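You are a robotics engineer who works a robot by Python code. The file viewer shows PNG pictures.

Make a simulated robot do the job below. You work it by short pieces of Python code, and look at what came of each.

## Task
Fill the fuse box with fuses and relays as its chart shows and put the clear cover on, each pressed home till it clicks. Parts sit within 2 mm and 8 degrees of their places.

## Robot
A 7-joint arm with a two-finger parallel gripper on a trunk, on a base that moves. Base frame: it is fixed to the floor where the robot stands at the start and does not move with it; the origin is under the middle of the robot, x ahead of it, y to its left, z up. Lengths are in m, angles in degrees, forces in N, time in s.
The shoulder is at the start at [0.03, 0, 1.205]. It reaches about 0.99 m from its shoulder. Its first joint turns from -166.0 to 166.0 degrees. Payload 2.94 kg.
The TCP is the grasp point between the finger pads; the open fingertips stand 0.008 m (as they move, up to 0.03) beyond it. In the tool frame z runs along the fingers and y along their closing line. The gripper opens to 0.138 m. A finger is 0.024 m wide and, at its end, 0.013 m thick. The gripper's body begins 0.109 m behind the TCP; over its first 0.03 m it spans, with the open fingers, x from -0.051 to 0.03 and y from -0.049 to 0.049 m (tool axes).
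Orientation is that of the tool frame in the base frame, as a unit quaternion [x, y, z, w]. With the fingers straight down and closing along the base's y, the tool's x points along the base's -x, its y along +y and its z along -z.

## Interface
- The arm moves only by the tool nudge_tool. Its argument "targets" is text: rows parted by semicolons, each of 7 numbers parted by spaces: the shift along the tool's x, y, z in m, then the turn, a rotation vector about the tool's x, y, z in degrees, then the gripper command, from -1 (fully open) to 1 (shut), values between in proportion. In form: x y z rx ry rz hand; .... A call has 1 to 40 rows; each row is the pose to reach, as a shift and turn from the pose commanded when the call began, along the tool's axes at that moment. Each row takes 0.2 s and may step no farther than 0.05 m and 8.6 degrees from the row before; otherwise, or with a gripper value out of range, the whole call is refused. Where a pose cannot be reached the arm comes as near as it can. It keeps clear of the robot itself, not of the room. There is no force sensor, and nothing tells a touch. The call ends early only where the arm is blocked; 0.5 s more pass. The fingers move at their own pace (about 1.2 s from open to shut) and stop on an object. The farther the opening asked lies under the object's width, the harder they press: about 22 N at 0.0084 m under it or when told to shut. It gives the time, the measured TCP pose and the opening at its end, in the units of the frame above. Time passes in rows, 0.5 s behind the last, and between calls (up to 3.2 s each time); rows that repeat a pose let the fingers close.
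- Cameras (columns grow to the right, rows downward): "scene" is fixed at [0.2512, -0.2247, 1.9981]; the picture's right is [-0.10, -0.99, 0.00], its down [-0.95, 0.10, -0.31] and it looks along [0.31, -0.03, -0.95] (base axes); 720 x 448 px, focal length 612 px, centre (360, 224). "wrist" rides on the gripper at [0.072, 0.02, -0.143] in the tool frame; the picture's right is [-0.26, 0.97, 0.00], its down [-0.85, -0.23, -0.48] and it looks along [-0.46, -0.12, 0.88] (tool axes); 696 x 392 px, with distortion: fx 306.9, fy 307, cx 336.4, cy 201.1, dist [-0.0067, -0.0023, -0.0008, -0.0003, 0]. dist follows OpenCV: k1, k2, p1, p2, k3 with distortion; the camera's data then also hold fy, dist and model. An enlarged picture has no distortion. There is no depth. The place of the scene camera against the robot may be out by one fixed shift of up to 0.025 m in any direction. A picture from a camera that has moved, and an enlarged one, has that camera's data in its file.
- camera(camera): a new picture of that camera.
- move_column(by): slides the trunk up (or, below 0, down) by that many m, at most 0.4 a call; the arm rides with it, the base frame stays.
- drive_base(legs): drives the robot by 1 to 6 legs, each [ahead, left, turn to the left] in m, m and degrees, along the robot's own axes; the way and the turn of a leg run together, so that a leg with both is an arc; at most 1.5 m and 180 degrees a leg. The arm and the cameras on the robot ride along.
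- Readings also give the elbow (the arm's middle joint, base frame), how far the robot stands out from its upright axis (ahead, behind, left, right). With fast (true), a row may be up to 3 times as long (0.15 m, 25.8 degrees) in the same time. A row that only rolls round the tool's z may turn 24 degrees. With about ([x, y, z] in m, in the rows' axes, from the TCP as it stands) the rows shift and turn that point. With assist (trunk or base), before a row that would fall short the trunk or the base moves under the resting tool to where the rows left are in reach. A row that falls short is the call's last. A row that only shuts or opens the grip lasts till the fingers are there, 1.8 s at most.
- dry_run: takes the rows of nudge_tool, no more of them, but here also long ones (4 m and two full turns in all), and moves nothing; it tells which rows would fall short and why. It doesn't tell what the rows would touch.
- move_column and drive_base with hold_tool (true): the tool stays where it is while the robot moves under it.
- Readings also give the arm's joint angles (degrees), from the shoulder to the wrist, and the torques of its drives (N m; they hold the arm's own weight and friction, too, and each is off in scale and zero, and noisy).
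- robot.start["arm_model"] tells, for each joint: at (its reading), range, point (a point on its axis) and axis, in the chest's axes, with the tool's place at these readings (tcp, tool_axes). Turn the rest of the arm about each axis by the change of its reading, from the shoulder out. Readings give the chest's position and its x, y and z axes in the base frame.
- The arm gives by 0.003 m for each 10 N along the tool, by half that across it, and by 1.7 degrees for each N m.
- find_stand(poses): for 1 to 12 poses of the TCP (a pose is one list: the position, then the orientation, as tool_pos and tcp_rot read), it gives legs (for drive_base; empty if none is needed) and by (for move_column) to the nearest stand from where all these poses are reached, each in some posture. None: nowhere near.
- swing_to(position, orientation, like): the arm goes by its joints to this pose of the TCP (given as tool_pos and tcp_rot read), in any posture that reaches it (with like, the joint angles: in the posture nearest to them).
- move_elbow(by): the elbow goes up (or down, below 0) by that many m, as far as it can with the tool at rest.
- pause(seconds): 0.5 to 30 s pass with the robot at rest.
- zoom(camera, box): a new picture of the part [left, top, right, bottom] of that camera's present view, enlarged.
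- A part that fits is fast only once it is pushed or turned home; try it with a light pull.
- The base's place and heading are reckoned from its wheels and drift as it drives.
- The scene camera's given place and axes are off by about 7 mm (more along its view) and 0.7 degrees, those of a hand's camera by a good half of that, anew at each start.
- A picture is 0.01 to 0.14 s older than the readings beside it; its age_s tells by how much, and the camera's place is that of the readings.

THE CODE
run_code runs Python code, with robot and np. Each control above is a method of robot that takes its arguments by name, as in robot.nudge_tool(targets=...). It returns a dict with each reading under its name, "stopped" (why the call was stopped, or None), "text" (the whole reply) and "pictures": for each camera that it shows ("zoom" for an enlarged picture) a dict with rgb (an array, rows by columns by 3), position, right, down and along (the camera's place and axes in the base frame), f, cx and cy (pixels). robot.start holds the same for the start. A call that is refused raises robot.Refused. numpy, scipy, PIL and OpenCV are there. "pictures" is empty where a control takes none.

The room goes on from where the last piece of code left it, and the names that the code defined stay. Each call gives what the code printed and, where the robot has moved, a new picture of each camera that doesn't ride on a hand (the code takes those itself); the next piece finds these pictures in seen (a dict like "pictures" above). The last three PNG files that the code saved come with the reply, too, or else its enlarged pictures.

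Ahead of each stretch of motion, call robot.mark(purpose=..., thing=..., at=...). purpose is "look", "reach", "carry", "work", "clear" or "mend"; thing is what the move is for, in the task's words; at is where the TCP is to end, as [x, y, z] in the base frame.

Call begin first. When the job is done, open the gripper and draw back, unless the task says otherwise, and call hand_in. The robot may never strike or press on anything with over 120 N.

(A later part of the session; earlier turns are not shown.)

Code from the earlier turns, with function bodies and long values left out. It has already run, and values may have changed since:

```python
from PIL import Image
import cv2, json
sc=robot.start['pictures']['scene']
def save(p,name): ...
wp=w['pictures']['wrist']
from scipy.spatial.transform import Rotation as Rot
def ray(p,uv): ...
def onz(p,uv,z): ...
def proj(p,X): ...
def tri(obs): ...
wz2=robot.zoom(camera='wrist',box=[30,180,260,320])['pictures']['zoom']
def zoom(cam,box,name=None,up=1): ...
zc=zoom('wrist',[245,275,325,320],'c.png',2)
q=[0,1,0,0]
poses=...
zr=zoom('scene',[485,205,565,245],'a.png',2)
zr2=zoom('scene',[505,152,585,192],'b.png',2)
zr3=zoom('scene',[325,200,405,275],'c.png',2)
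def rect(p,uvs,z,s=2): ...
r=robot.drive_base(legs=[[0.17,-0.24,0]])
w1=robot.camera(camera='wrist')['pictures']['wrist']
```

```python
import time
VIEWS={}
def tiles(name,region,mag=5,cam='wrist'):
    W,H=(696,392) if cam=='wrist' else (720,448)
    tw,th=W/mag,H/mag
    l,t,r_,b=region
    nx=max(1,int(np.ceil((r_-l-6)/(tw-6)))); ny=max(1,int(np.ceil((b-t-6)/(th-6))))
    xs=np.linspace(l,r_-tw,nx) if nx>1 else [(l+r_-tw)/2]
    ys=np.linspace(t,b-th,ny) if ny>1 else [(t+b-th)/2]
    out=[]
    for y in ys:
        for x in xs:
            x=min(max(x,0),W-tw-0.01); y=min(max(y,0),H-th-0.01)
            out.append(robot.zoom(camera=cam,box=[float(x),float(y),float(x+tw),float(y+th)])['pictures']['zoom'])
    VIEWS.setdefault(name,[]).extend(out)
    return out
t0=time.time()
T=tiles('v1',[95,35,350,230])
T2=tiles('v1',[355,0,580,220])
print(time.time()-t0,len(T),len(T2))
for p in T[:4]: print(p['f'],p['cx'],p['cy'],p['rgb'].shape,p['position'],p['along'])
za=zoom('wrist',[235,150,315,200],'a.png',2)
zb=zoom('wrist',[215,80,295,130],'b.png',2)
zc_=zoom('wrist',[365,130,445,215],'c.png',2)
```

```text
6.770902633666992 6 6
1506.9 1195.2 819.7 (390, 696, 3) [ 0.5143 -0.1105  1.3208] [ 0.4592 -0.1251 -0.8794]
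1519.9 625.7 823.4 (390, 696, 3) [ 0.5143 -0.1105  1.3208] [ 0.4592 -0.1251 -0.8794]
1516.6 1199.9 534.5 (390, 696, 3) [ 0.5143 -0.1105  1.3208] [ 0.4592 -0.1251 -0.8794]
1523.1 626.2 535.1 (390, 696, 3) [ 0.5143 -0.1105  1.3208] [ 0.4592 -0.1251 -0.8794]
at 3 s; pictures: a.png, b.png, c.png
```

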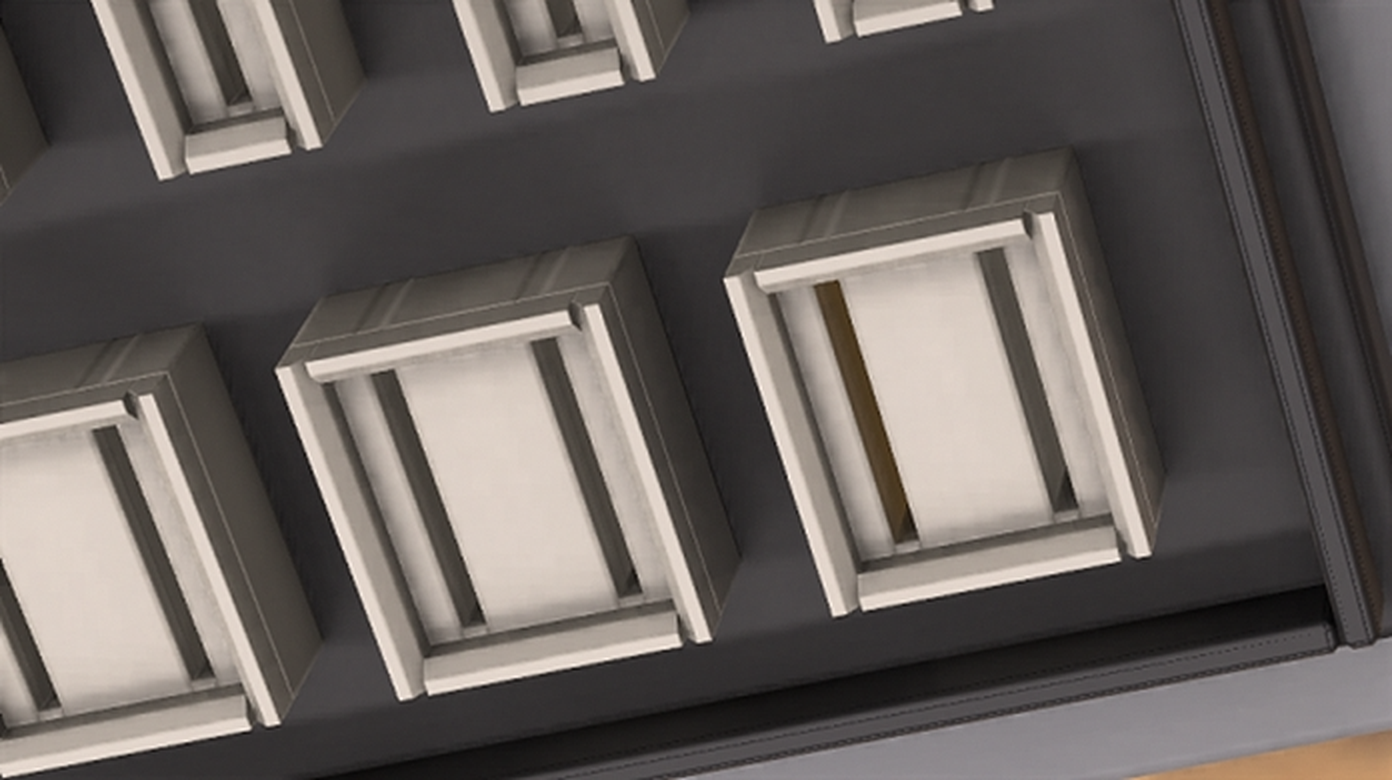

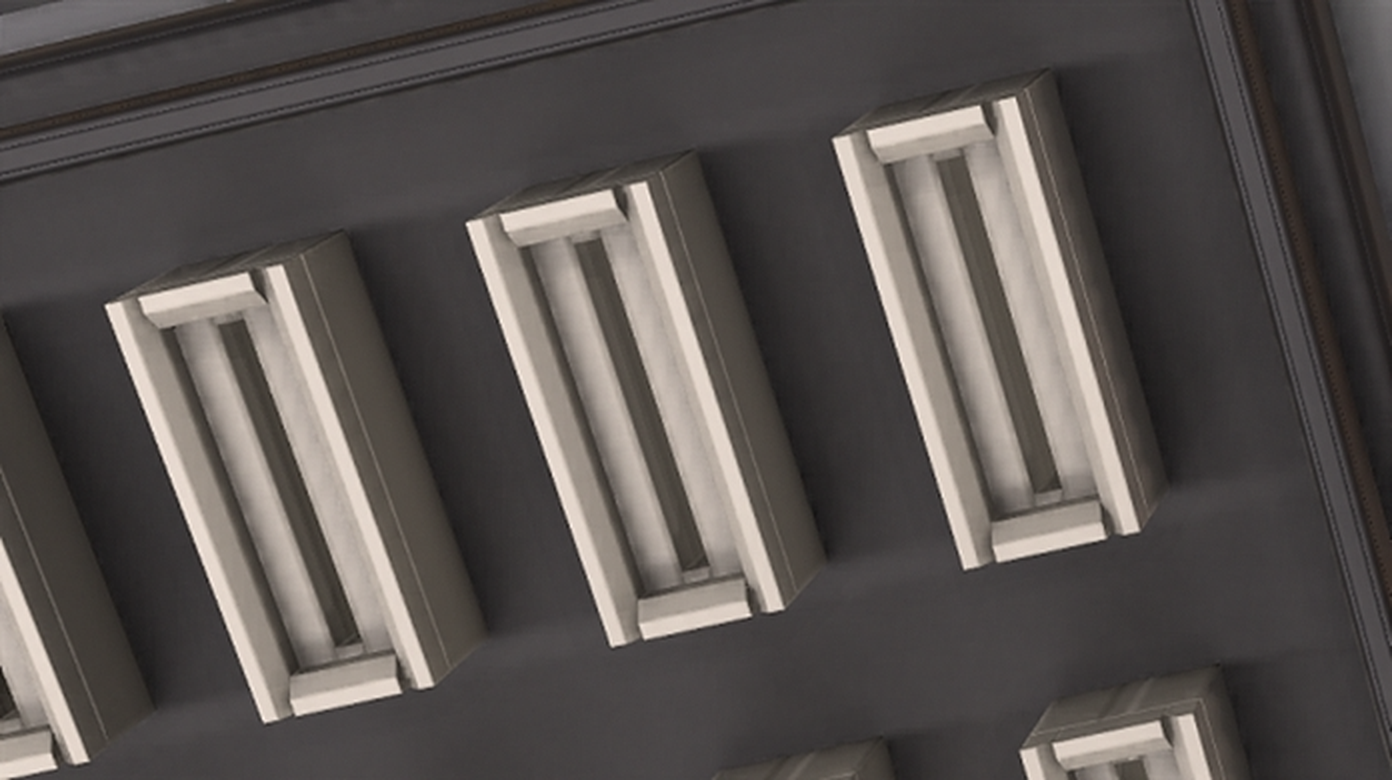

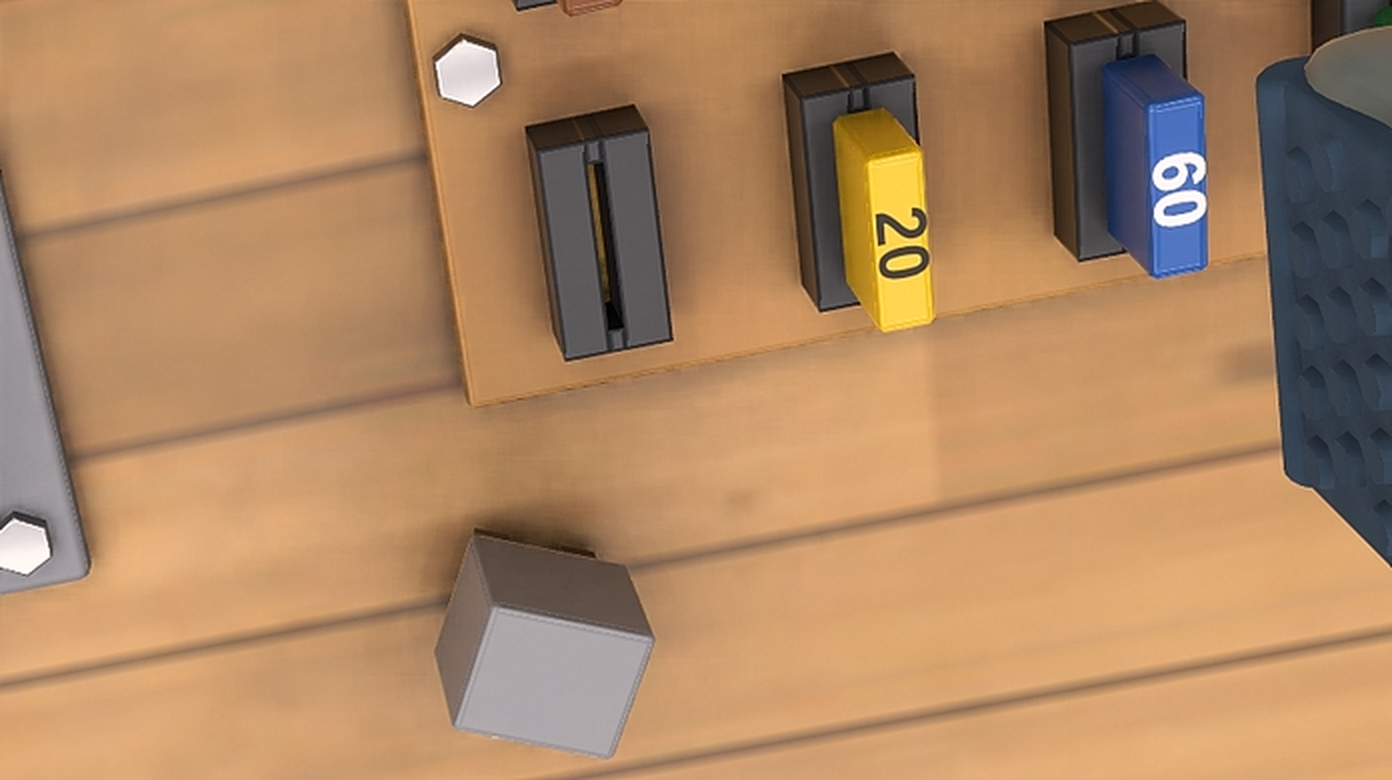

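```python
from scipy.optimize import least_squares
from scipy import ndimage as ndi
def h(uv,s=2): return ((uv[0]+.5)/s-.5,(uv[1]+.5)/s-.5)
for z in (0.875,0.885):
    print(z)
    print('R0',rect(za,[(724,279),(1055,212),(1151,554),(834,617)],z))
    print('R1',rect(za,[(277,370),(597,304),(711,639),(402,700)],z))
    print('N0',rect(zb,[(833,139),(1016,96),(1141,531),(965,570)],z))
    print('N1',rect(zb,[(467,223),(646,181),(784,609),(614,648)],z))
    print('N2',rect(zb,[(105,305),(283,264),(435,685),(264,723)],z))
    print('sN0',rect(zr3,[(336,389),(438,386),(446,609),(341,613)],z))
    print('sM0',rect(zr3,[(328,74),(429,71),(436,288),(333,292)],z))
    print('holder',rect(zc_,[(538,152),(650,130),(673,341),(566,361)],z))
# triangulate between start and this view (base odometry in between)
print(tri([(wz2,(607,311)),(zc_,h((20,547)))]))
print(tri([(zc,h((624,124))),(zc_,h((566,361)))]))
print(tri([(zc,h((782,99))),(zc_,h((673,341)))]))
print(tri([(zc,h((779,527))),(zc_,h((655,637)))]))
print(tri([(zc,h((541,133))),(zc_,h((471,405)))]))
print(tri([(zc,h((1052,165))),(zc_,h((909,327)))]))
```

```text
0.875
R0 (array([ 0.686 , -0.2324,  0.875 ]), [(np.float64(34.3), np.float64(86.8)), (np.float64(38.4), np.float64(-3.7)), (np.float64(34.1), np.float64(-92.9)), (np.float64(38.5), np.float64(176.7))])
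R1 (array([ 0.6833, -0.2796,  0.875 ]), [(np.float64(33.9), np.float64(87.1)), (np.float64(38.4), np.float64(-3.3)), (np.float64(33.8), np.float64(-93.0)), (np.float64(38.4), np.float64(176.8))])
N0 (array([ 0.5707, -0.2172,  0.875 ]), [(np.float64(16.9), np.float64(87.1)), (np.float64(38.7), np.float64(-3.4)), (np.float64(16.9), np.float64(-93.1)), (np.float64(38.6), np.float64(176.7))])
N1 (array([ 0.5688, -0.2515,  0.875 ]), [(np.float64(16.8), np.float64(87.1)), (np.float64(38.6), np.float64(-3.5)), (np.float64(16.6), np.float64(-92.7)), (np.float64(38.7), np.float64(176.8))])
N2 (array([ 0.5668, -0.2857,  0.875 ]), [(np.float64(17.0), np.float64(86.9)), (np.float64(38.6), np.float64(-3.4)), (np.float64(17.0), np.float64(-93.0)), (np.float64(38.6), np.float64(176.6))])
sN0 (array([ 0.5854, -0.2155,  0.875 ]), [(np.float64(16.4), np.float64(-94.1)), (np.float64(37.3), np.float64(176.6)), (np.float64(16.7), np.float64(86.4)), (np.float64(37.4), np.float64(-3.9))])
sM0 (array([ 0.6392, -0.219 ,  0.875 ]), [(np.float64(16.5), np.float64(-94.1)), (np.float64(37.3), np.float64(176.4)), (np.float64(16.7), np.float64(86.5)), (np.float64(37.5), np.float64(-3.8))])
holder (array([ 0.6966, -0.0667,  0.875 ]), [(np.float64(18.4), np.float64(86.5)), (np.float64(37.8), np.float64(-3.7)), (np.float64(18.3), np.float64(-93.6)), (np.float64(37.8), np.float64(176.6))])
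0.885
R0 (array([ 0.6821, -0.2296,  0.885 ]), [(np.float64(33.5), np.float64(86.8)), (np.float64(37.5), np.float64(-3.7)), (np.float64(33.3), np.float64(-92.9)), (np.float64(37.7), np.float64(176.7))])
R1 (array([ 0.6795, -0.2758,  0.885 ]), [(np.float64(33.1), np.float64(87.1)), (np.float64(37.5), np.float64(-3.3)), (np.float64(33.1), np.float64(-93.0)), (np.float64(37.5), np.float64(176.8))])
N0 (array([ 0.5694, -0.2148,  0.885 ]), [(np.float64(16.6), np.float64(87.1)), (np.float64(37.8), np.float64(-3.4)), (np.float64(16.5), np.float64(-93.1)), (np.float64(37.7), np.float64(176.7))])
N1 (array([ 0.5676, -0.2483,  0.885 ]), [(np.float64(16.5), np.float64(87.1)), (np.float64(37.8), np.float64(-3.5)), (np.float64(16.3), np.float64(-92.7)), (np.float64(37.8), np.float64(176.8))])
N2 (array([ 0.5656, -0.2818,  0.885 ]), [(np.float64(16.6), np.float64(86.9)), (np.float64(37.7), np.float64(-3.4)), (np.float64(16.6), np.float64(-93.0)), (np.float64(37.8), np.float64(176.6))])
sN0 (array([ 0.5824, -0.2156,  0.885 ]), [(np.float64(16.3), np.float64(-94.1)), (np.float64(36.9), np.float64(176.6)), (np.float64(16.6), np.float64(86.4)), (np.float64(37.1), np.float64(-3.9))])
sM0 (array([ 0.6357, -0.2191,  0.885 ]), [(np.float64(16.3), np.float64(-94.1)), (np.float64(37.0), np.float64(176.4)), (np.float64(16.5), np.float64(86.5)), (np.float64(37.1), np.float64(-3.8))])
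holder (array([ 0.6925, -0.0676,  0.885 ]), [(np.float64(18.0), np.float64(86.5)), (np.float64(37.0), np.float64(-3.7)), (np.float64(17.9), np.float64(-93.6)), (np.float64(37.0), np.float64(176.6))])
(array([ 0.72140315, -0.17558376,  0.88141361]), [np.float64(0.00019017523797346453), np.float64(0.0001901752379735541)])
(array([ 0.70592568, -0.07852426,  0.89459412]), [np.float64(0.0002067390565625005), np.float64(0.00020673905656254192)])
(array([ 0.70708302, -0.06108754,  0.89447649]), [np.float64(0.0002018500992215443), np.float64(0.00020185009922161134)])
(array([ 0.75089504, -0.07442158,  0.91098862]), [np.float64(0.00017556069101638933), np.float64(0.00017556069101625627)])
(array([ 0.71595546, -0.09438894,  0.8810414 ]), [np.float64(2.5055631112691e-05), np.float64(2.5055631112498677e-05)])
(array([ 0.70466225, -0.02809124,  0.91581578]), [np.float64(0.00019100268801346308), np.float64(0.0001910026880135113)])
at 3 s; pictures: none, as the robot has not moved
```

```python
def Rz(a): 
    c,s=np.cos(a),np.sin(a); return np.array([[c,-s,0],[s,c,0],[0,0,1.]])
def camRt(p):
    R=np.stack([p['right'],p['down'],p['along']],1).astype(float)
    U,_,Vt=np.linalg.svd(R); return U@Vt,np.array(p['position'],float)
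def pj(p,R,t,X):
    c=(np.atleast_2d(X)-t)@R
    return np.stack([p['cx']+p['f']*c[:,0]/c[:,2],p['cy']+p['f']*c[:,1]/c[:,2]],1)
def gray(p):
    if '_g' not in p: p['_g']=ndi.gaussian_filter(p['rgb'].astype(np.float32).mean(2),0.6)
    return p['_g']
def rgbf(p):
    if '_c' not in p: p['_c']=ndi.gaussian_filter(p['rgb'].astype(np.float32),(0.6,0.6,0))
    return p['_c']
# box geometry G: Lf,Wf,pf,rowM,(rowN=0 origin),rowR,Lr,Wr,pr,dzR
G=dict(Lf=.0185,Wf=.00815,pf=.033,uM=.053,uR=.111,Lr=.0184,Wr=.0163,pr=.045,dzR=0.)
def sockets(G):
    S={}
    for k in range(7):
        S['N%d'%k]=(np.array([-G['uM'],(3-k)*G['pf'],0]),G['Lf'],G['Wf'])
        S['M%d'%k]=(np.array([0,(3-k)*G['pf'],0]),G['Lf'],G['Wf'])
    for k in range(5):
        S['R%d'%k]=(np.array([G['uR']-G['uM'],(2-k)*G['pr'],G['dzR']]),G['Lr'],G['Wr'])
    return S
def box_edges(G):
    # A,B endpoints, N outward normal
    A=[];B=[];N=[];nm=[]
    for n,(c,L,W) in sockets(G).items():
        for s in (1,-1):
            A.append(c+[-L+.001,s*W,0]);B.append(c+[L-.001,s*W,0]);N.append([0,s,0]);nm.append(n)
            A.append(c+[s*L,-W+.0042,0]);B.append(c+[s*L,W-.0042,0]);N.append([s,0,0]);nm.append(n)
    return np.array(A),np.array(B),np.array(N,float),nm
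def toW(pose,X): return np.atleast_2d(X)@Rz(pose[3]).T+np.array(pose[:3])
def find_edges(p,R,t,A,B,N,rng_m,step_m=.002,thr=6,pol=1,vis=None,color=False):
    """world edges; returns (edge index, normalised xy, strength); pol=1: bright inside -> dark outside"""
    g=gray(p);H,W=g.shape
    idx=[];X=[];
    for i,(a,b) in enumerate(zip(A,B)):
        n=max(3,int(np.linalg.norm(b-a)/step_m))
        for s in (np.arange(n)+.5)/n: idx.append(i);X.append(a+(b-a)*s)
    idx=np.array(idx);X=np.array(X)
    dep=((X-t)@R)[:,2]
    uv=pj(p,R,t,X); ok=(dep>0.03)&(uv[:,0]>4)&(uv[:,0]<W-5)&(uv[:,1]>4)&(uv[:,1]<H-5)
    if vis is not None and ok.any(): ok[ok]=vis(X[ok],t,idx[ok])
    idx,X,uv,dep=idx[ok],X[ok],uv[ok],dep[ok]
    if len(idx)==0: return idx,np.zeros((0,2)),np.zeros(0)
    d=(B-A)[idx];d/=np.linalg.norm(d,axis=1)[:,None]
    tg=pj(p,R,t,X+d*1e-4)-uv;tg/=np.linalg.norm(tg,axis=1)[:,None]
    nr=np.stack([tg[:,1],-tg[:,0]],1); no=pj(p,R,t,X+N[idx]*1e-4)-uv
    nr*=np.sign((nr*no).sum(1))[:,None]
    rp=max(2.,rng_m*p['f']/np.median(dep)); ss=np.arange(-rp-1,rp+1.01,.5)
    if color:
        c=rgbf(p);prof=np.zeros((len(idx),len(ss),3))
    else: prof=np.zeros((len(idx),len(ss)))
    for k in (-2,-1,0,1,2):
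        P=uv[:,None]+ss[None,:,None]*nr[:,None]+k*tg[:,None]
        if color:
            for ch in range(3): prof[...,ch]+=ndi.map_coordinates(c[...,ch],[P[...,1],P[...,0]],order=1,mode='nearest')/5
        else: prof+=ndi.map_coordinates(g,[P[...,1],P[...,0]],order=1,mode='nearest')/5
    gr=prof[:,:-2]-prof[:,2:]
    if color: gr=np.linalg.norm(gr,axis=2)/1.7
    else: gr=gr*pol if pol else abs(gr)
    s2=ss[1:-1]
    j=gr.argmax(1);m=gr.max(1);ok=(j>0)&(j<len(s2)-1)&(m>thr)
    j=np.clip(j,1,len(s2)-2);ar=np.arange(len(j))
    a,b,c=gr[ar,j-1],gr[ar,j],gr[ar,j+1]
    off=s2[j]+.5*np.clip(.5*(a-c)/np.minimum(a-2*b+c,-1e-6),-1,1)
    q=uv+off[:,None]*nr
    xy=(q-[p['cx'],p['cy']])/p['f']
    return idx[ok],xy[ok],m[ok]
def line_res(R,t,A,B,xy):
    """distance (m, at the edge's depth) of rays from the 3D lines"""
    a=(A-t)@R;b=(B-t)@R
    n=np.cross(a,b); 
    return (n[:,0]*xy[:,0]+n[:,1]*xy[:,1]+n[:,2])/np.hypot(n[:,0],n[:,1])*(a[:,2]+b[:,2])/2
def collect(ps,R,t,A,B,N,rng,**k):
    o=[find_edges(p,R,t,A,B,N,rng,**k) for p in ps]
    return np.concatenate([x[0] for x in o]).astype(int),np.concatenate([x[1] for x in o]),np.concatenate([x[2] for x in o])
def overlay(p,R,t,A,B,name,up=2,xy=None):
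    im=cv2.resize(p['rgb'],None,fx=up,fy=up,interpolation=cv2.INTER_CUBIC)
    f=lambda q:tuple(np.round(((q+.5)*up-.5)*16).astype(int).tolist())
    for a,b in zip(A,B):
        if min(((a-t)@R)[2],((b-t)@R)[2])<.02: continue
        u=pj(p,R,t,np.array([a,b]))
        if np.abs(u).max()<5000: cv2.line(im,f(u[0]),f(u[1]),(0,255,0),1,cv2.LINE_AA,4)
    if xy is not None:
        for q in xy*p['f']+[p['cx'],p['cy']]:
            if np.abs(q).max()<5000: cv2.circle(im,f(q),24,(255,0,0),-1,cv2.LINE_AA,4)
    if name: Image.fromarray(im).save(name)
    return im
R1,t1=camRt(T[0])
# initial from clicked corners at z=.894
z=.894
cN0=rect(zb,[(833,139),(1016,96),(1141,531),(965,570)],z)[0];cN2=rect(zb,[(105,305),(283,264),(435,685),(264,723)],z)[0]
cR0=rect(za,[(724,279),(1055,212),(1151,554),(834,617)],z)[0];cR1=rect(za,[(277,370),(597,304),(711,639),(402,700)],z)[0]
yaw=np.radians(-3.3)
print(np.linalg.norm(cN0-cN2)/2,np.linalg.norm(cR0-cR1),(cR0-cN0)@Rz(yaw))
G['pf']=np.linalg.norm(cN0-cN2)/2;G['pr']=np.linalg.norm(cR0-cR1);G['uR']=((cR0-cN0)@Rz(yaw))[0]
BOX=np.r_[cN0-Rz(yaw)@sockets(G)['N0'][0],yaw]
keys=['Lf','Wf','pf','uM','uR','Lr','Wr','pr']
for rng in (.0015,.001,.0006,.0004):
    A,B,N,nm=box_edges(G)
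    i,xy,m=collect(T,R1,t1,toW(BOX,A),toW(BOX,B),N@Rz(BOX[3]).T,rng)
    def f(x):
        g=dict(G);g.update(zip(keys,x[5:]));A,B,_,_=box_edges(g);b=[x[0],x[1],z,x[2]]
        Rr=Rot.from_rotvec([x[3],x[4],0]).as_matrix()
        c=np.array(b[:3])
        return line_res(R1,t1,((toW(b,A)-c)@Rr.T+c)[i],((toW(b,B)-c)@Rr.T+c)[i],xy)*1000
    s=least_squares(f,np.r_[BOX[[0,1,3]],0,0,[G[k] for k in keys]],loss='cauchy',f_scale=rng*150,x_scale=1e-3)
    BOX[[0,1,3]]=s.x[:3];G.update(zip(keys,s.x[5:]))
    print(len(i),np.median(abs(s.fun)),BOX.round(4),np.degrees(s.x[2:5]).round(2),{k:round(v*1000,2) for k,v in G.items()})
A,B,N,nm=box_edges(G)
overlay(T[3],R1,t1,toW(BOX,A),toW(BOX,B),'a.png',xy=xy);
```

```text
0.03285213082891276 0.04527471700629388 [ 0.11105161 -0.00812089  0.        ]
1261 0.014981403012677601 [ 0.616  -0.3143  0.894  -0.0572] [-3.28 -0.16 -0.16] {'Lf': np.float64(18.47), 'Wf': np.float64(8.12), 'pf': np.float64(32.85), 'uM': np.float64(53.39), 'uR': np.float64(110.88), 'Lr': np.float64(18.4), 'Wr': np.float64(16.34), 'pr': np.float64(45.18), 'dzR': 0.0}
1262 0.01534847762852113 [ 0.616  -0.3143  0.894  -0.0572] [-3.28 -0.17 -0.16] {'Lf': np.float64(18.47), 'Wf': np.float64(8.12), 'pf': np.float64(32.85), 'uM': np.float64(53.39), 'uR': np.float64(110.88), 'Lr': np.float64(18.4), 'Wr': np.float64(16.34), 'pr': np.float64(45.18), 'dzR': 0.0}
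1261 0.014791218108305717 [ 0.616  -0.3143  0.894  -0.0572] [-3.28 -0.17 -0.16] {'Lf': np.float64(18.47), 'Wf': np.float64(8.12), 'pf': np.float64(32.85), 'uM': np.float64(53.39), 'uR': np.float64(110.88), 'Lr': np.float64(18.41), 'Wr': np.float64(16.34), 'pr': np.float64(45.18), 'dzR': 0.0}
1261 0.014202368857988321 [ 0.616  -0.3143  0.894  -0.0572] [-3.28 -0.17 -0.16] {'Lf': np.float64(18.47), 'Wf': np.float64(8.12), 'pf': np.float64(32.85), 'uM': np.float64(53.39), 'uR': np.float64(110.88), 'Lr': np.float64(18.41), 'Wr': np.float64(16.34), 'pr': np.float64(45.17), 'dzR': 0.0}
at 3 s; pictures: a.png
```

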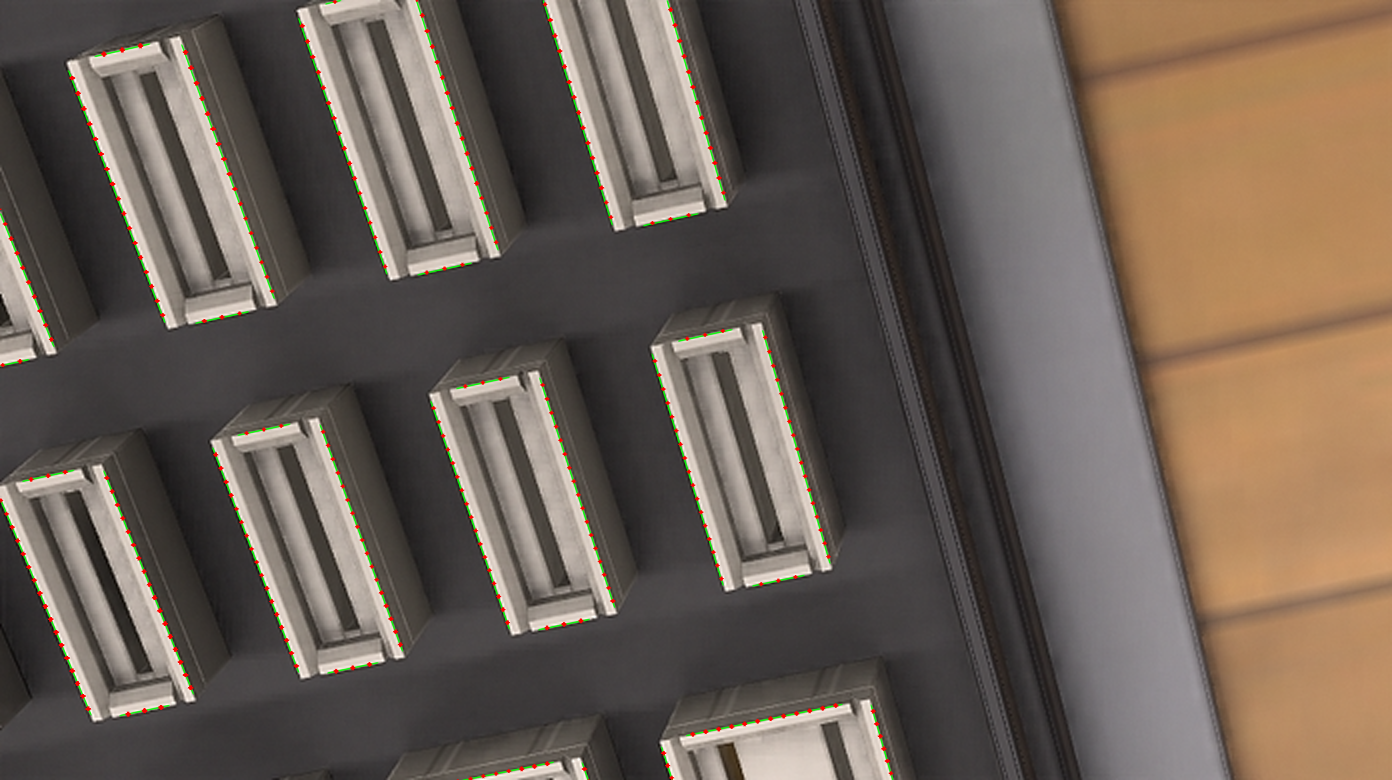

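```python
G=dict(Lf=.01797,Wf=.00792,pf=.032,uM=.052,uR=.108,Lr=.01792,Wr=.01592,pr=.044,dzR=0.)
sc_=.032/.03285
BOX[:3]=t1+(BOX[:3]-t1)*sc_; print(BOX)
RD=np.diag([-1.,1,-1])
def Rt(yaw): return Rz(np.radians(yaw))@RD
class S: pass
st=S(); st.p=np.array([0.5865,-0.1305,1.177]); st.R=Rt(0); st.w=0.138; st.log=[]
def hand(w): return float(np.clip(1-w/0.0692,-1,1))
def send(rows,quiet=False):
    """rows: list of (pos,R,width) in the commanded frame"""
    txt=[]
    for p,R,w in rows:
        d=st.R.T@(np.array(p)-st.p); rv=np.degrees(Rot.from_matrix(st.R.T@R).as_rotvec())
        txt.append(' '.join('%.5f'%v for v in d)+' '+' '.join('%.3f'%v for v in rv)+' %.4f'%hand(w))
    r=robot.nudge_tool(targets='; '.join(txt))
    st.p,st.R,st.w=np.array(rows[-1][0],float),rows[-1][1],rows[-1][2]; st.r=r
    st.log.append((st.p.copy(),st.R.copy(),st.w,{k:v for k,v in r.items() if k not in('pictures','text')}))
    if not quiet or r['stopped']:
        print('t',r['time_s'],'cmd',st.p.round(4),'meas',r['tool_pos'],r['tcp_rot'],'w',r['gripper_width'],'tq',r['joint torques'],'stopped',r['stopped'])
    return r
from scipy.spatial.transform import Slerp
def path(wps,R=None,w=None,vmax=.048,acc=.022,blend=.03,vend=.004,wspan=(0,1),rspan=(0,1),start=None,v0=.004,rmax=8.):
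    """polyline with rounded corners, sampled with limited speed and acceleration (m per row)"""
    p0,R0,w0=start if start is not None else (st.p,st.R,st.w)
    R=R0 if R is None else R; w=w0 if w is None else w
    P=[np.array(p0,float)]+[np.array(x,float) for x in wps]
    pts=[P[0]]
    for i in range(1,len(P)-1):
        a,b,c=P[i-1],P[i],P[i+1];la,lc=np.linalg.norm(b-a),np.linalg.norm(c-b)
        bl=blend[i-1] if np.ndim(blend) else blend
        ra=min(bl,la*(.5 if i>1 else .95));rc=min(bl,lc*(.5 if i<len(P)-2 else .95))
        q0=b+(a-b)/la*ra;q1=b+(c-b)/lc*rc
        for s in np.linspace(0,1,20): pts.append((1-s)**2*q0+2*s*(1-s)*b+s*s*q1)
    pts.append(P[-1]);pts=np.array(pts)
    d=np.r_[0,np.cumsum(np.linalg.norm(np.diff(pts,axis=0),axis=1))];L=d[-1]
    ss=np.linspace(0,L,600);Q=np.stack([np.interp(ss,d,pts[:,k]) for k in range(3)],1)
    ds=max(ss[1],1e-9);T_=ndi.gaussian_filter1d(np.gradient(Q,ds,axis=0),3,axis=0,mode='nearest');kap=np.linalg.norm(np.gradient(T_,ds,axis=0),axis=1)
    v=np.minimum(vmax,np.sqrt(acc/np.maximum(kap,1e-6)))
    ang=np.degrees(Rot.from_matrix(R0.T@R).magnitude())
    fr=np.clip((ss/max(L,1e-9)-rspan[0])/(rspan[1]-rspan[0]),0,1);fr=.5*fr+.5*fr*fr*(3-2*fr)
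    da=np.gradient(fr*ang,ds);v=np.minimum(v,rmax/np.maximum(da,1e-9))
    v[0]=min(v[0],v0);v[-1]=min(v[-1],vend)
    for i in range(1,len(v)): v[i]=min(v[i],np.sqrt(v[i-1]**2+2*acc*ds))
    for i in range(len(v)-2,-1,-1): v[i]=min(v[i],np.sqrt(v[i+1]**2+2*acc*.6*ds))
    tt=np.r_[0,np.cumsum(ds/((v[1:]+v[:-1])/2))];n=max(1,int(np.ceil(tt[-1])))
    sl=Slerp([0,1],Rot.from_matrix([R0,R]));rows=[]
    for k in range(1,n+1):
        s=np.interp(k/n*tt[-1],tt,ss);fw=np.clip((s/max(L,1e-9)-wspan[0])/(wspan[1]-wspan[0]),0,1)
        rows.append((np.array([np.interp(s,ss,Q[:,j]) for j in range(3)]),sl(float(np.clip(np.interp(s,ss,fr),0,1))).as_matrix(),w0+(w-w0)*fw))
    rows[-1]=(P[-1],R,w)
    return rows
rows=path([[0.575,-0.02,1.07]],Rt(-3.3),0.024,wspan=(0,.8))
print(len(rows),[np.round(x[0],3) for x in rows])
robot.mark(purpose='reach',thing='40 fuse',at=[0.575,0.07,0.93])
r=send(rows)
w2=robot.camera(camera='wrist')['pictures']['wrist']; save(w2,'a.png'); print({k:v for k,v in w2.items() if k in('position','right','along')})
print(r['text']); print(r['pictures'].keys())
```

```text
[ 0.61332688 -0.30901992  0.90504353 -0.05716292]
6 [array([ 0.585, -0.121,  1.168]), array([ 0.583, -0.097,  1.145]), array([ 0.58 , -0.066,  1.114]), array([ 0.577, -0.042,  1.092]), array([ 0.576, -0.027,  1.077]), array([ 0.575, -0.02 ,  1.07 ])]
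t 4.4 cmd [ 0.575 -0.02   1.07 ] meas [0.5759, -0.0217, 1.069] [0.026, 1.0, -0.003, -0.002] w 0.024 tq [0.07, -13.4, 0.9, -6.54, 0.21, -0.12, 0.01] stopped None
{'position': array([0.505 , 0.0034, 1.2123]), 'right': array([ 0.3132,  0.9497, -0.0065]), 'along': array([ 0.4481, -0.1538, -0.8807])}
time_s: 4.4
tool_pos: [0.5759, -0.0217, 1.069]
tcp_rot: [0.026, 1.0, -0.003, -0.002]
gripper_width: 0.024
joint angles: [-6.1, 20.1, 28.2, 111.2, -12.0, 51.9, 43.5]
joint torques: [0.07, -13.4, 0.9, -6.54, 0.21, -0.12, 0.01]
elbow: [0.349, -0.2057, 1.5307]
joints allow a turn about the tool's z of: [140.0, -260.0]
trunk travel left (down, up): [-0.425, 0.029]
robot x, y, heading: [0.1707, -0.2385, 0.1]
stands out: [0.462, 0.283, 0.283, 0.283]
chest position: [0.1678, -0.2366, 1.2036]
chest axes: [[1.0, 0.0004, 0.0001], [-0.0004, 1.0, -0.0001], [-0.0001, 0.0001, 1.0]]
dict_keys([])
at 4 s; pictures: scene, a.png
```

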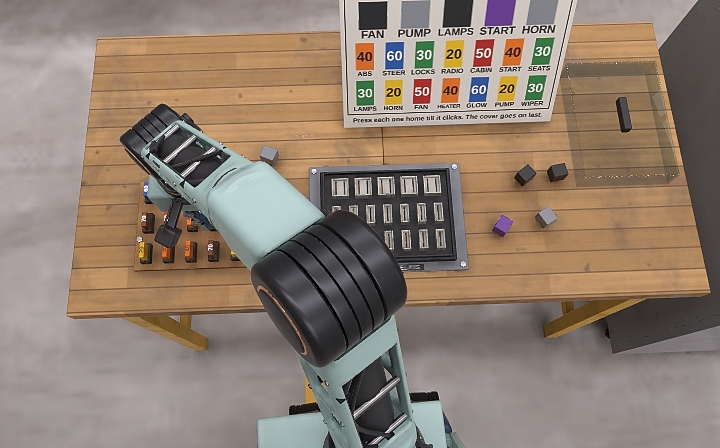

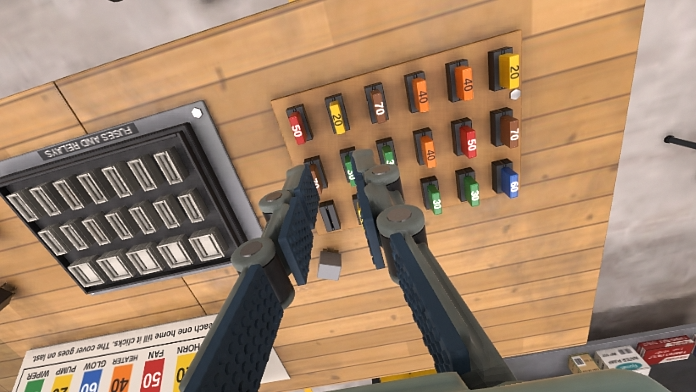

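```python
T3=tiles('v2',[0,95,260,300]); T4=tiles('v2',[265,25,530,240])
R2,t2=camRt(T3[0])
def fit_cam(ps,R,t,edges,rngs=(.003,.0015,.0007,.0004),prior=(.003,.01),verbose=True,**k):
    A,B,N=edges;x=np.zeros(6)
    def pose(x): return R@Rot.from_rotvec(x[:3]).as_matrix(),t+x[3:]
    for rng in rngs:
        i,xy,m=collect(ps,*pose(x),A,B,N,rng,**k)
        f=lambda x:np.r_[line_res(*pose(x),A[i],B[i],xy)*1000,x[:3]/prior[1]*.03,x[3:]/prior[0]*.03]
        s=least_squares(f,x,loss='cauchy',f_scale=max(rng*100,.04),x_scale=1e-3);x=s.x
    res=s.fun[:-6]
    if verbose: print('n',len(i),'med',np.median(abs(res)).round(3),'inl',(abs(res)<.1).sum(),'drot(cam)',np.degrees(x[:3]).round(3),'dt',(x[3:]*1000).round(2))
    return pose(x)+((i,xy,res),)
def boxW():
    A,B,N,nm=box_edges(G);return toW(BOX,A),toW(BOX,B),N@Rz(BOX[3]).T
c1=fit_cam(T,R1,t1,boxW())
c2=fit_cam(T3,R2,t2,boxW())
A,B,N=boxW()
overlay(T3[3],c2[0],c2[1],A,B,'a.png',xy=c2[2][1])
zf=zoom('wrist',[250,140,430,290],'b.png',2)
zf2=zoom('wrist',[280,140,396,205],'c.png',2)
```

```text
n 1192 med 0.014 inl 1179 drot(cam) [0.217 0.096 0.06 ] dt [ 1.34 -1.2   0.87]
n 1049 med 0.017 inl 1049 drot(cam) [0.165 0.014 0.16 ] dt [1.01 0.41 1.45]
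at 4 s; pictures: a.png, b.png, c.png
```

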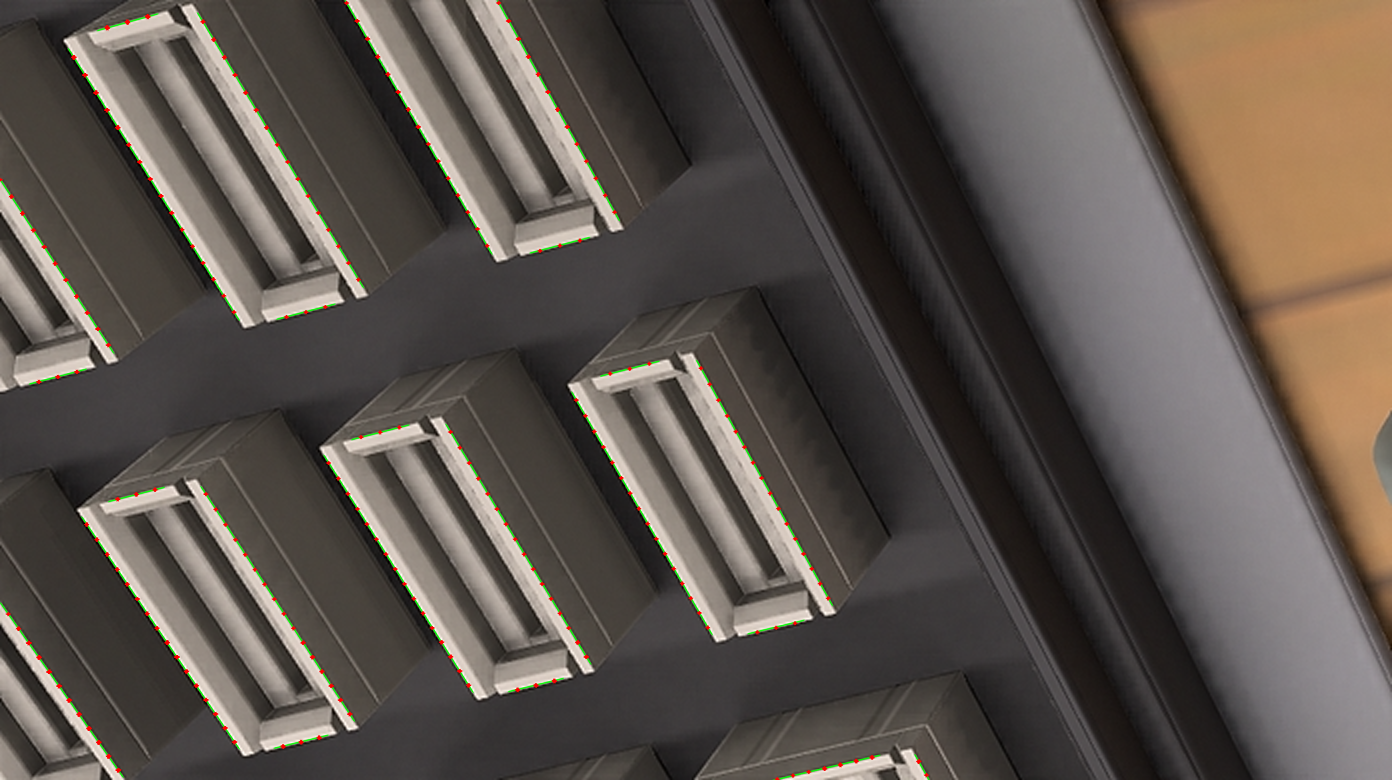

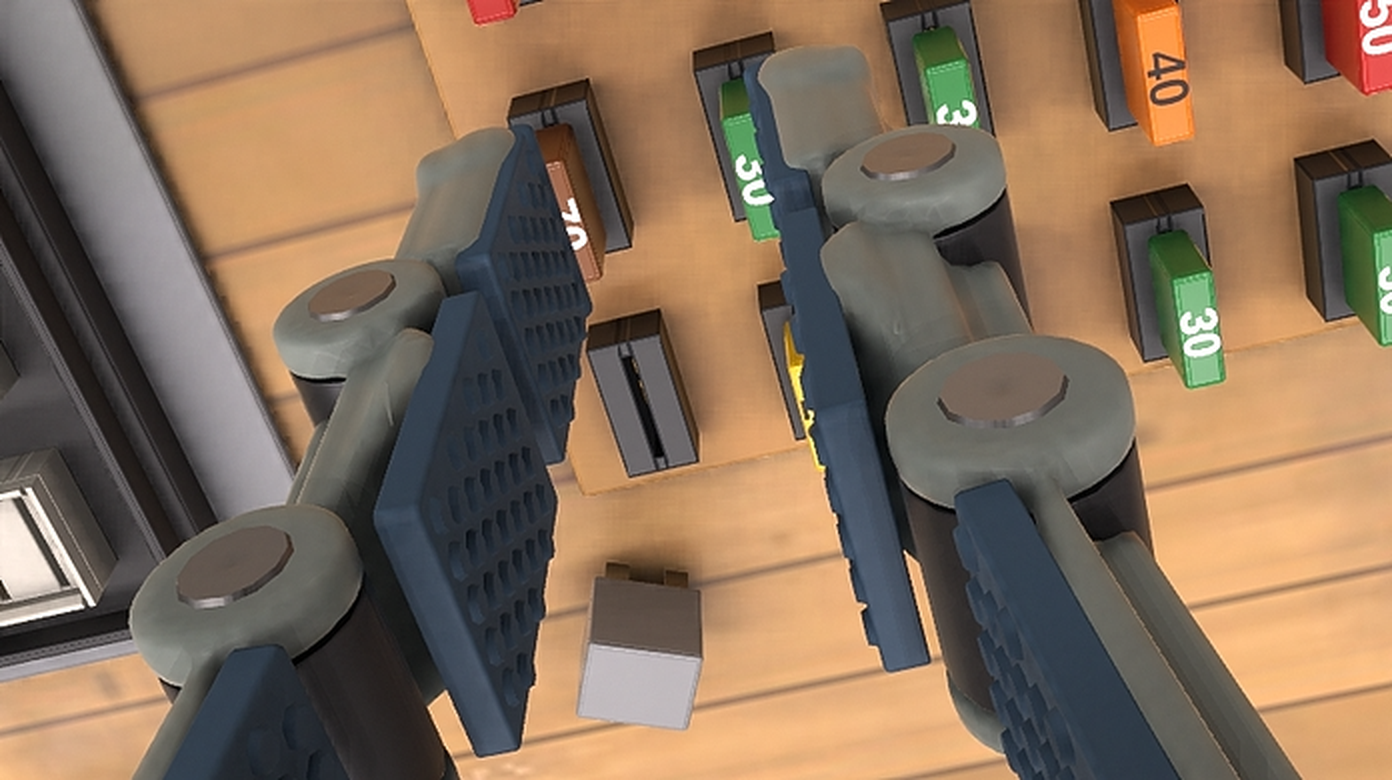

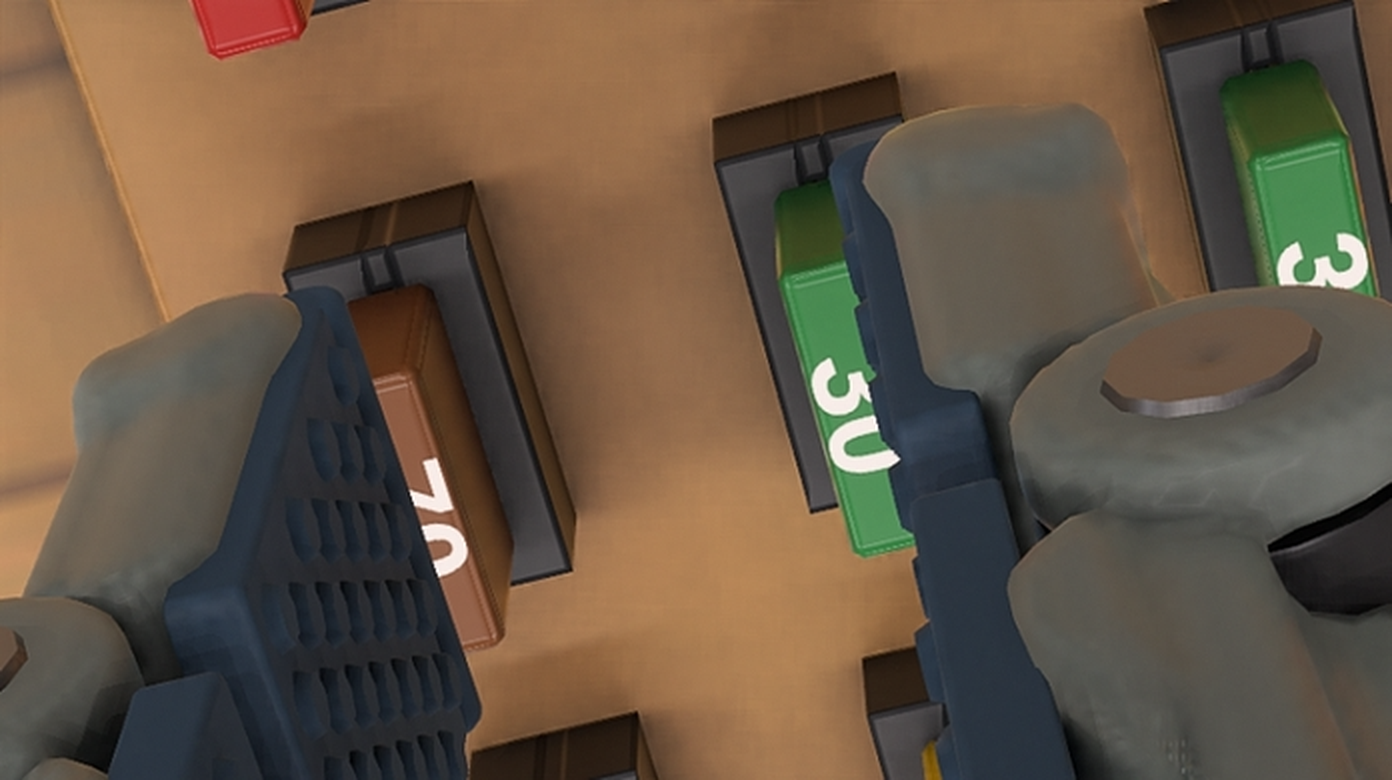

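```python
def q2R(q): return Rot.from_quat(q).as_matrix()
pairs=[(robot.start['tcp_rot'],wp),([0,1,-.001,0],w1),(r['tcp_rot'],w2)]
for q,p in pairs: print((q2R(q).T@camRt(p)[0]).T.round(4).tolist())
RCT=Rot.from_matrix([q2R(q).T@camRt(p)[0] for q,p in pairs]).mean().as_matrix()
DROT=Rot.from_rotvec(np.radians([.19,.05,.11])).as_matrix()
RCTt=RCT@DROT
def tray(p,uv,s=2):
    u,v=h(uv,s);return RCTt@np.array([(u-p['cx'])/p['f'],(v-p['cy'])/p['f'],1])
# tile showing the right distal pin when open
for k,p in enumerate(T2):
    u=p['cx']+p['f']*(540-336.4)/306.9;v=p['cy']+p['f']*(155-201.1)/307;print(k,u,v)
def up(p,name,s=2): Image.fromarray(p['rgb']).resize((p['rgb'].shape[1]*s,p['rgb'].shape[0]*s),Image.LANCZOS).save(name)
up(T2[5],'a.png');up(wz2,'b.png');up(T4[1],'c.png')
```

```text
[[-0.2611, 0.9653, -0.0015], [-0.8495, -0.2305, -0.4747], [-0.4586, -0.1226, 0.8802]]
[[-0.2621, 0.965, -0.0015], [-0.8488, -0.2313, -0.4755], [-0.4592, -0.1233, 0.8797]]
[[-0.2634, 0.9647, -0.0004], [-0.8486, -0.2319, -0.4755], [-0.4588, -0.1249, 0.8797]]
0 913.3464972303685 766.3540716612379
1 485.9548712935812 763.4761563517915
2 917.4864450961226 417.9227361563518
3 489.13574454219633 418.25853420195443
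4 918.9756924079506 66.72719869706842
5 490.32499185402423 66.96299674267107
at 4 s; pictures: a.png, b.png, c.png
```

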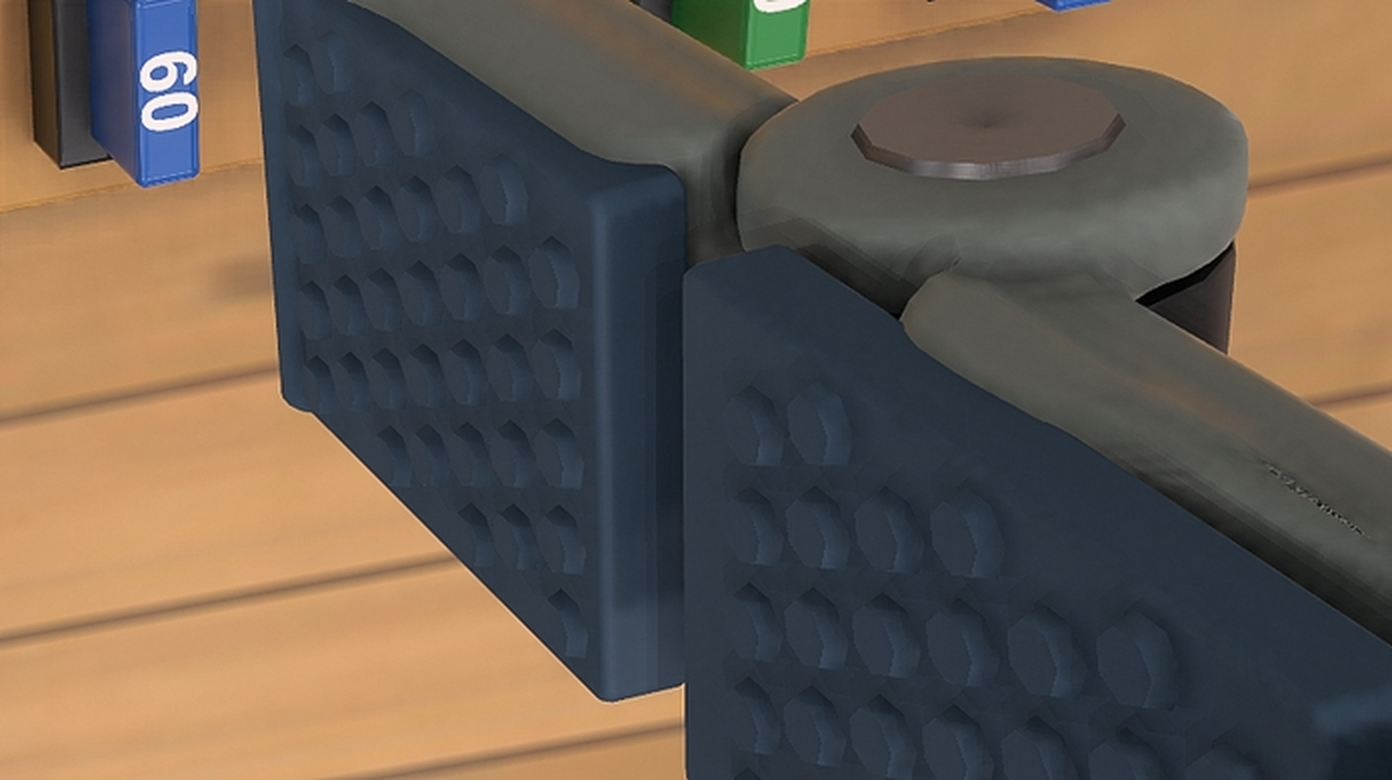

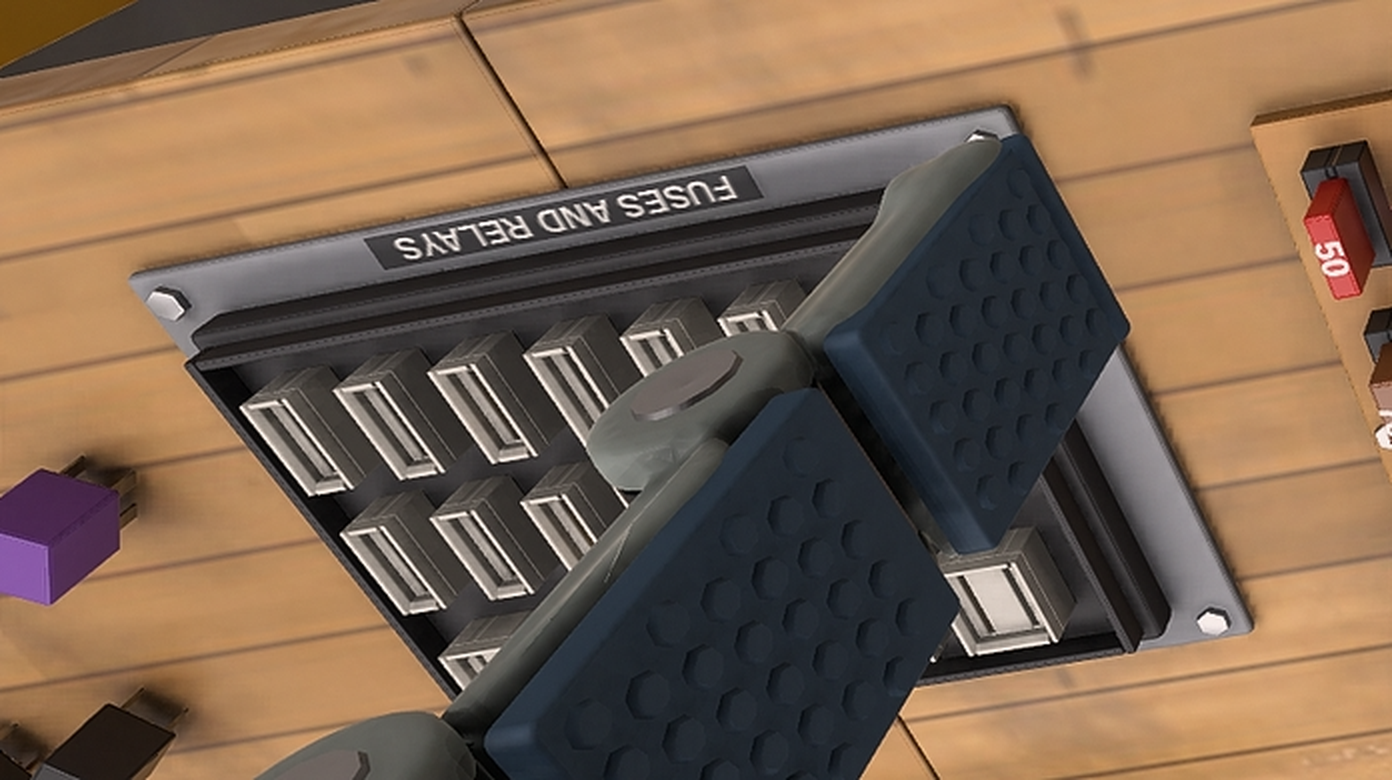

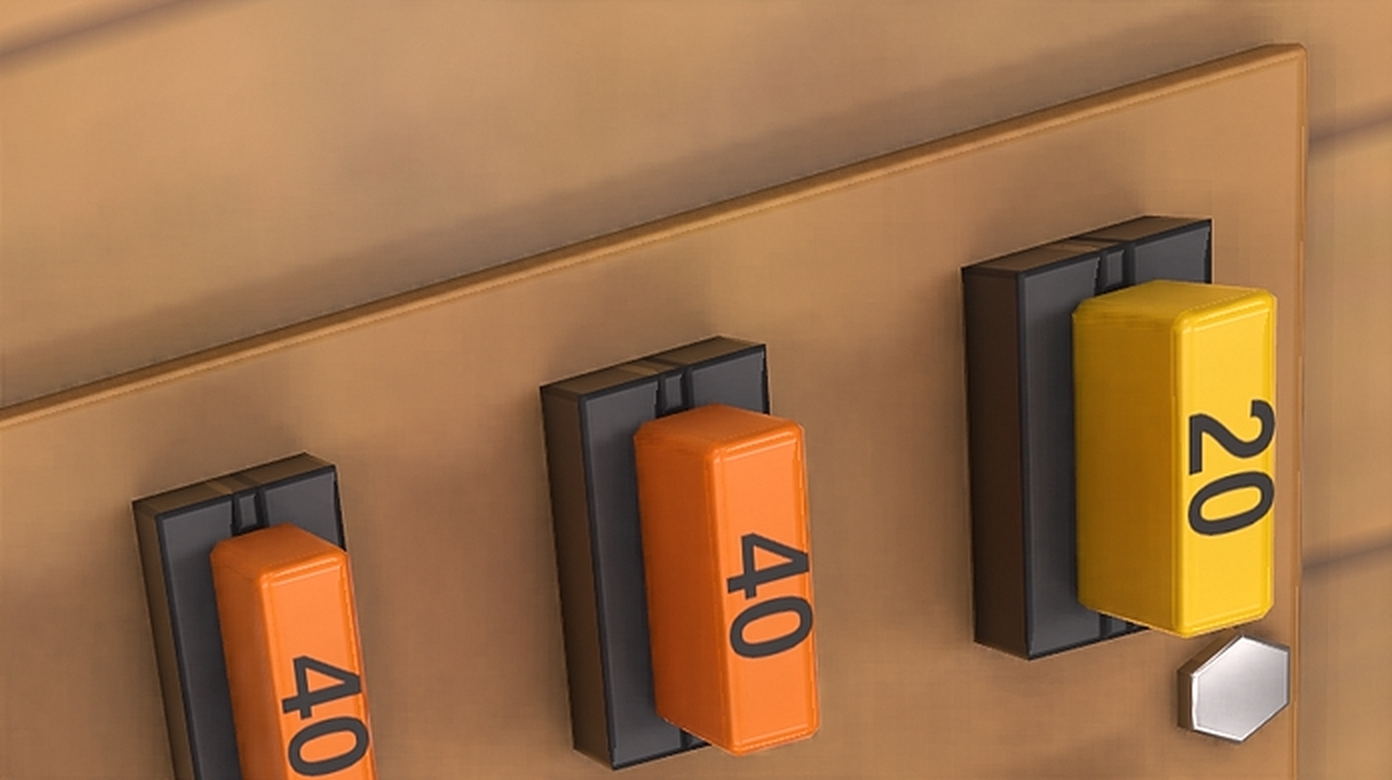

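```python
Lo,Ro=tray(wz2,(686,381)),tray(T2[5],(987,120))
Lc,Rc=tray(zf,(351,293)),tray(zf2,(1211,355))
for d in (Lo,Ro,Lc,Rc): print((d/-d[0]).round(4))
so=(Ro/-Ro[0]-Lo/-Lo[0])[1];sc2=(Rc/-Rc[0]-Lc/-Lc[0])[1]
X=(0.1384-0.024)/(so-sc2);print('X',X,'c',(X*sc2-.024)/2)
for d in (Lo,Ro,Lc,Rc): print((d/-d[0]*X).round(4))
cy=-(Lc[1]/-Lc[0]+Rc[1]/-Rc[0])/2*X;print('cam y',cy,-(Lo[1]/-Lo[0]+Ro[1]/-Ro[0])/2*X)
def ony(p,uv,y): d=tray(p,uv); return (d*(y-cy)/d[1]).round(4)
for n,uv in [('tip near',(1020,138)),('tip far',(1129,328)),('base near',(832,340)),('base far',(968,551))]: print(n,ony(wz2,uv,-.0692))
for n,uv in [('R base near',(600,185)),('R base far',(600,697)),('R tip far',(282,400))]: print(n,ony(T2[5],uv,.0692))
for n,uv in [('c tip near',(338,292)),('c tip far',(480,718)),('c base near',(235,600))]: print(n,ony(zf2,uv,-.012))
print('c base far',ony(zf,(563,461),-.012))
```

```text
[-1.     -1.8268  1.9164]
[-1.      1.1122  1.9059]
[-1.     -0.8128  2.2838]
[-1.      0.1031  2.2821]
X 0.05654491264397701 c 0.013894828473093687
[-0.0565 -0.1033  0.1084]
[-0.0565  0.0629  0.1078]
[-0.0565 -0.046   0.1291]
[-0.0565  0.0058  0.129 ]
cam y 0.020063717090151836 0.020203123096006068
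tip near [-0.0574 -0.0893  0.143 ]
tip far [-0.0812 -0.0893  0.1438]
base near [-0.0555 -0.0893  0.1073]
base far [-0.0777 -0.0893  0.1072]
R base near [-0.0556  0.0491  0.1083]
R base far [-0.0794  0.0491  0.1092]
R tip far [-0.0819  0.0491  0.1441]
c tip near [-0.0579 -0.0321  0.1645]
c tip far [-0.0815 -0.0321  0.164 ]
c base near [-0.055  -0.0321  0.1256]
c base far [-0.0775 -0.0321  0.1265]
at 4 s; pictures: none, as the robot has not moved
```

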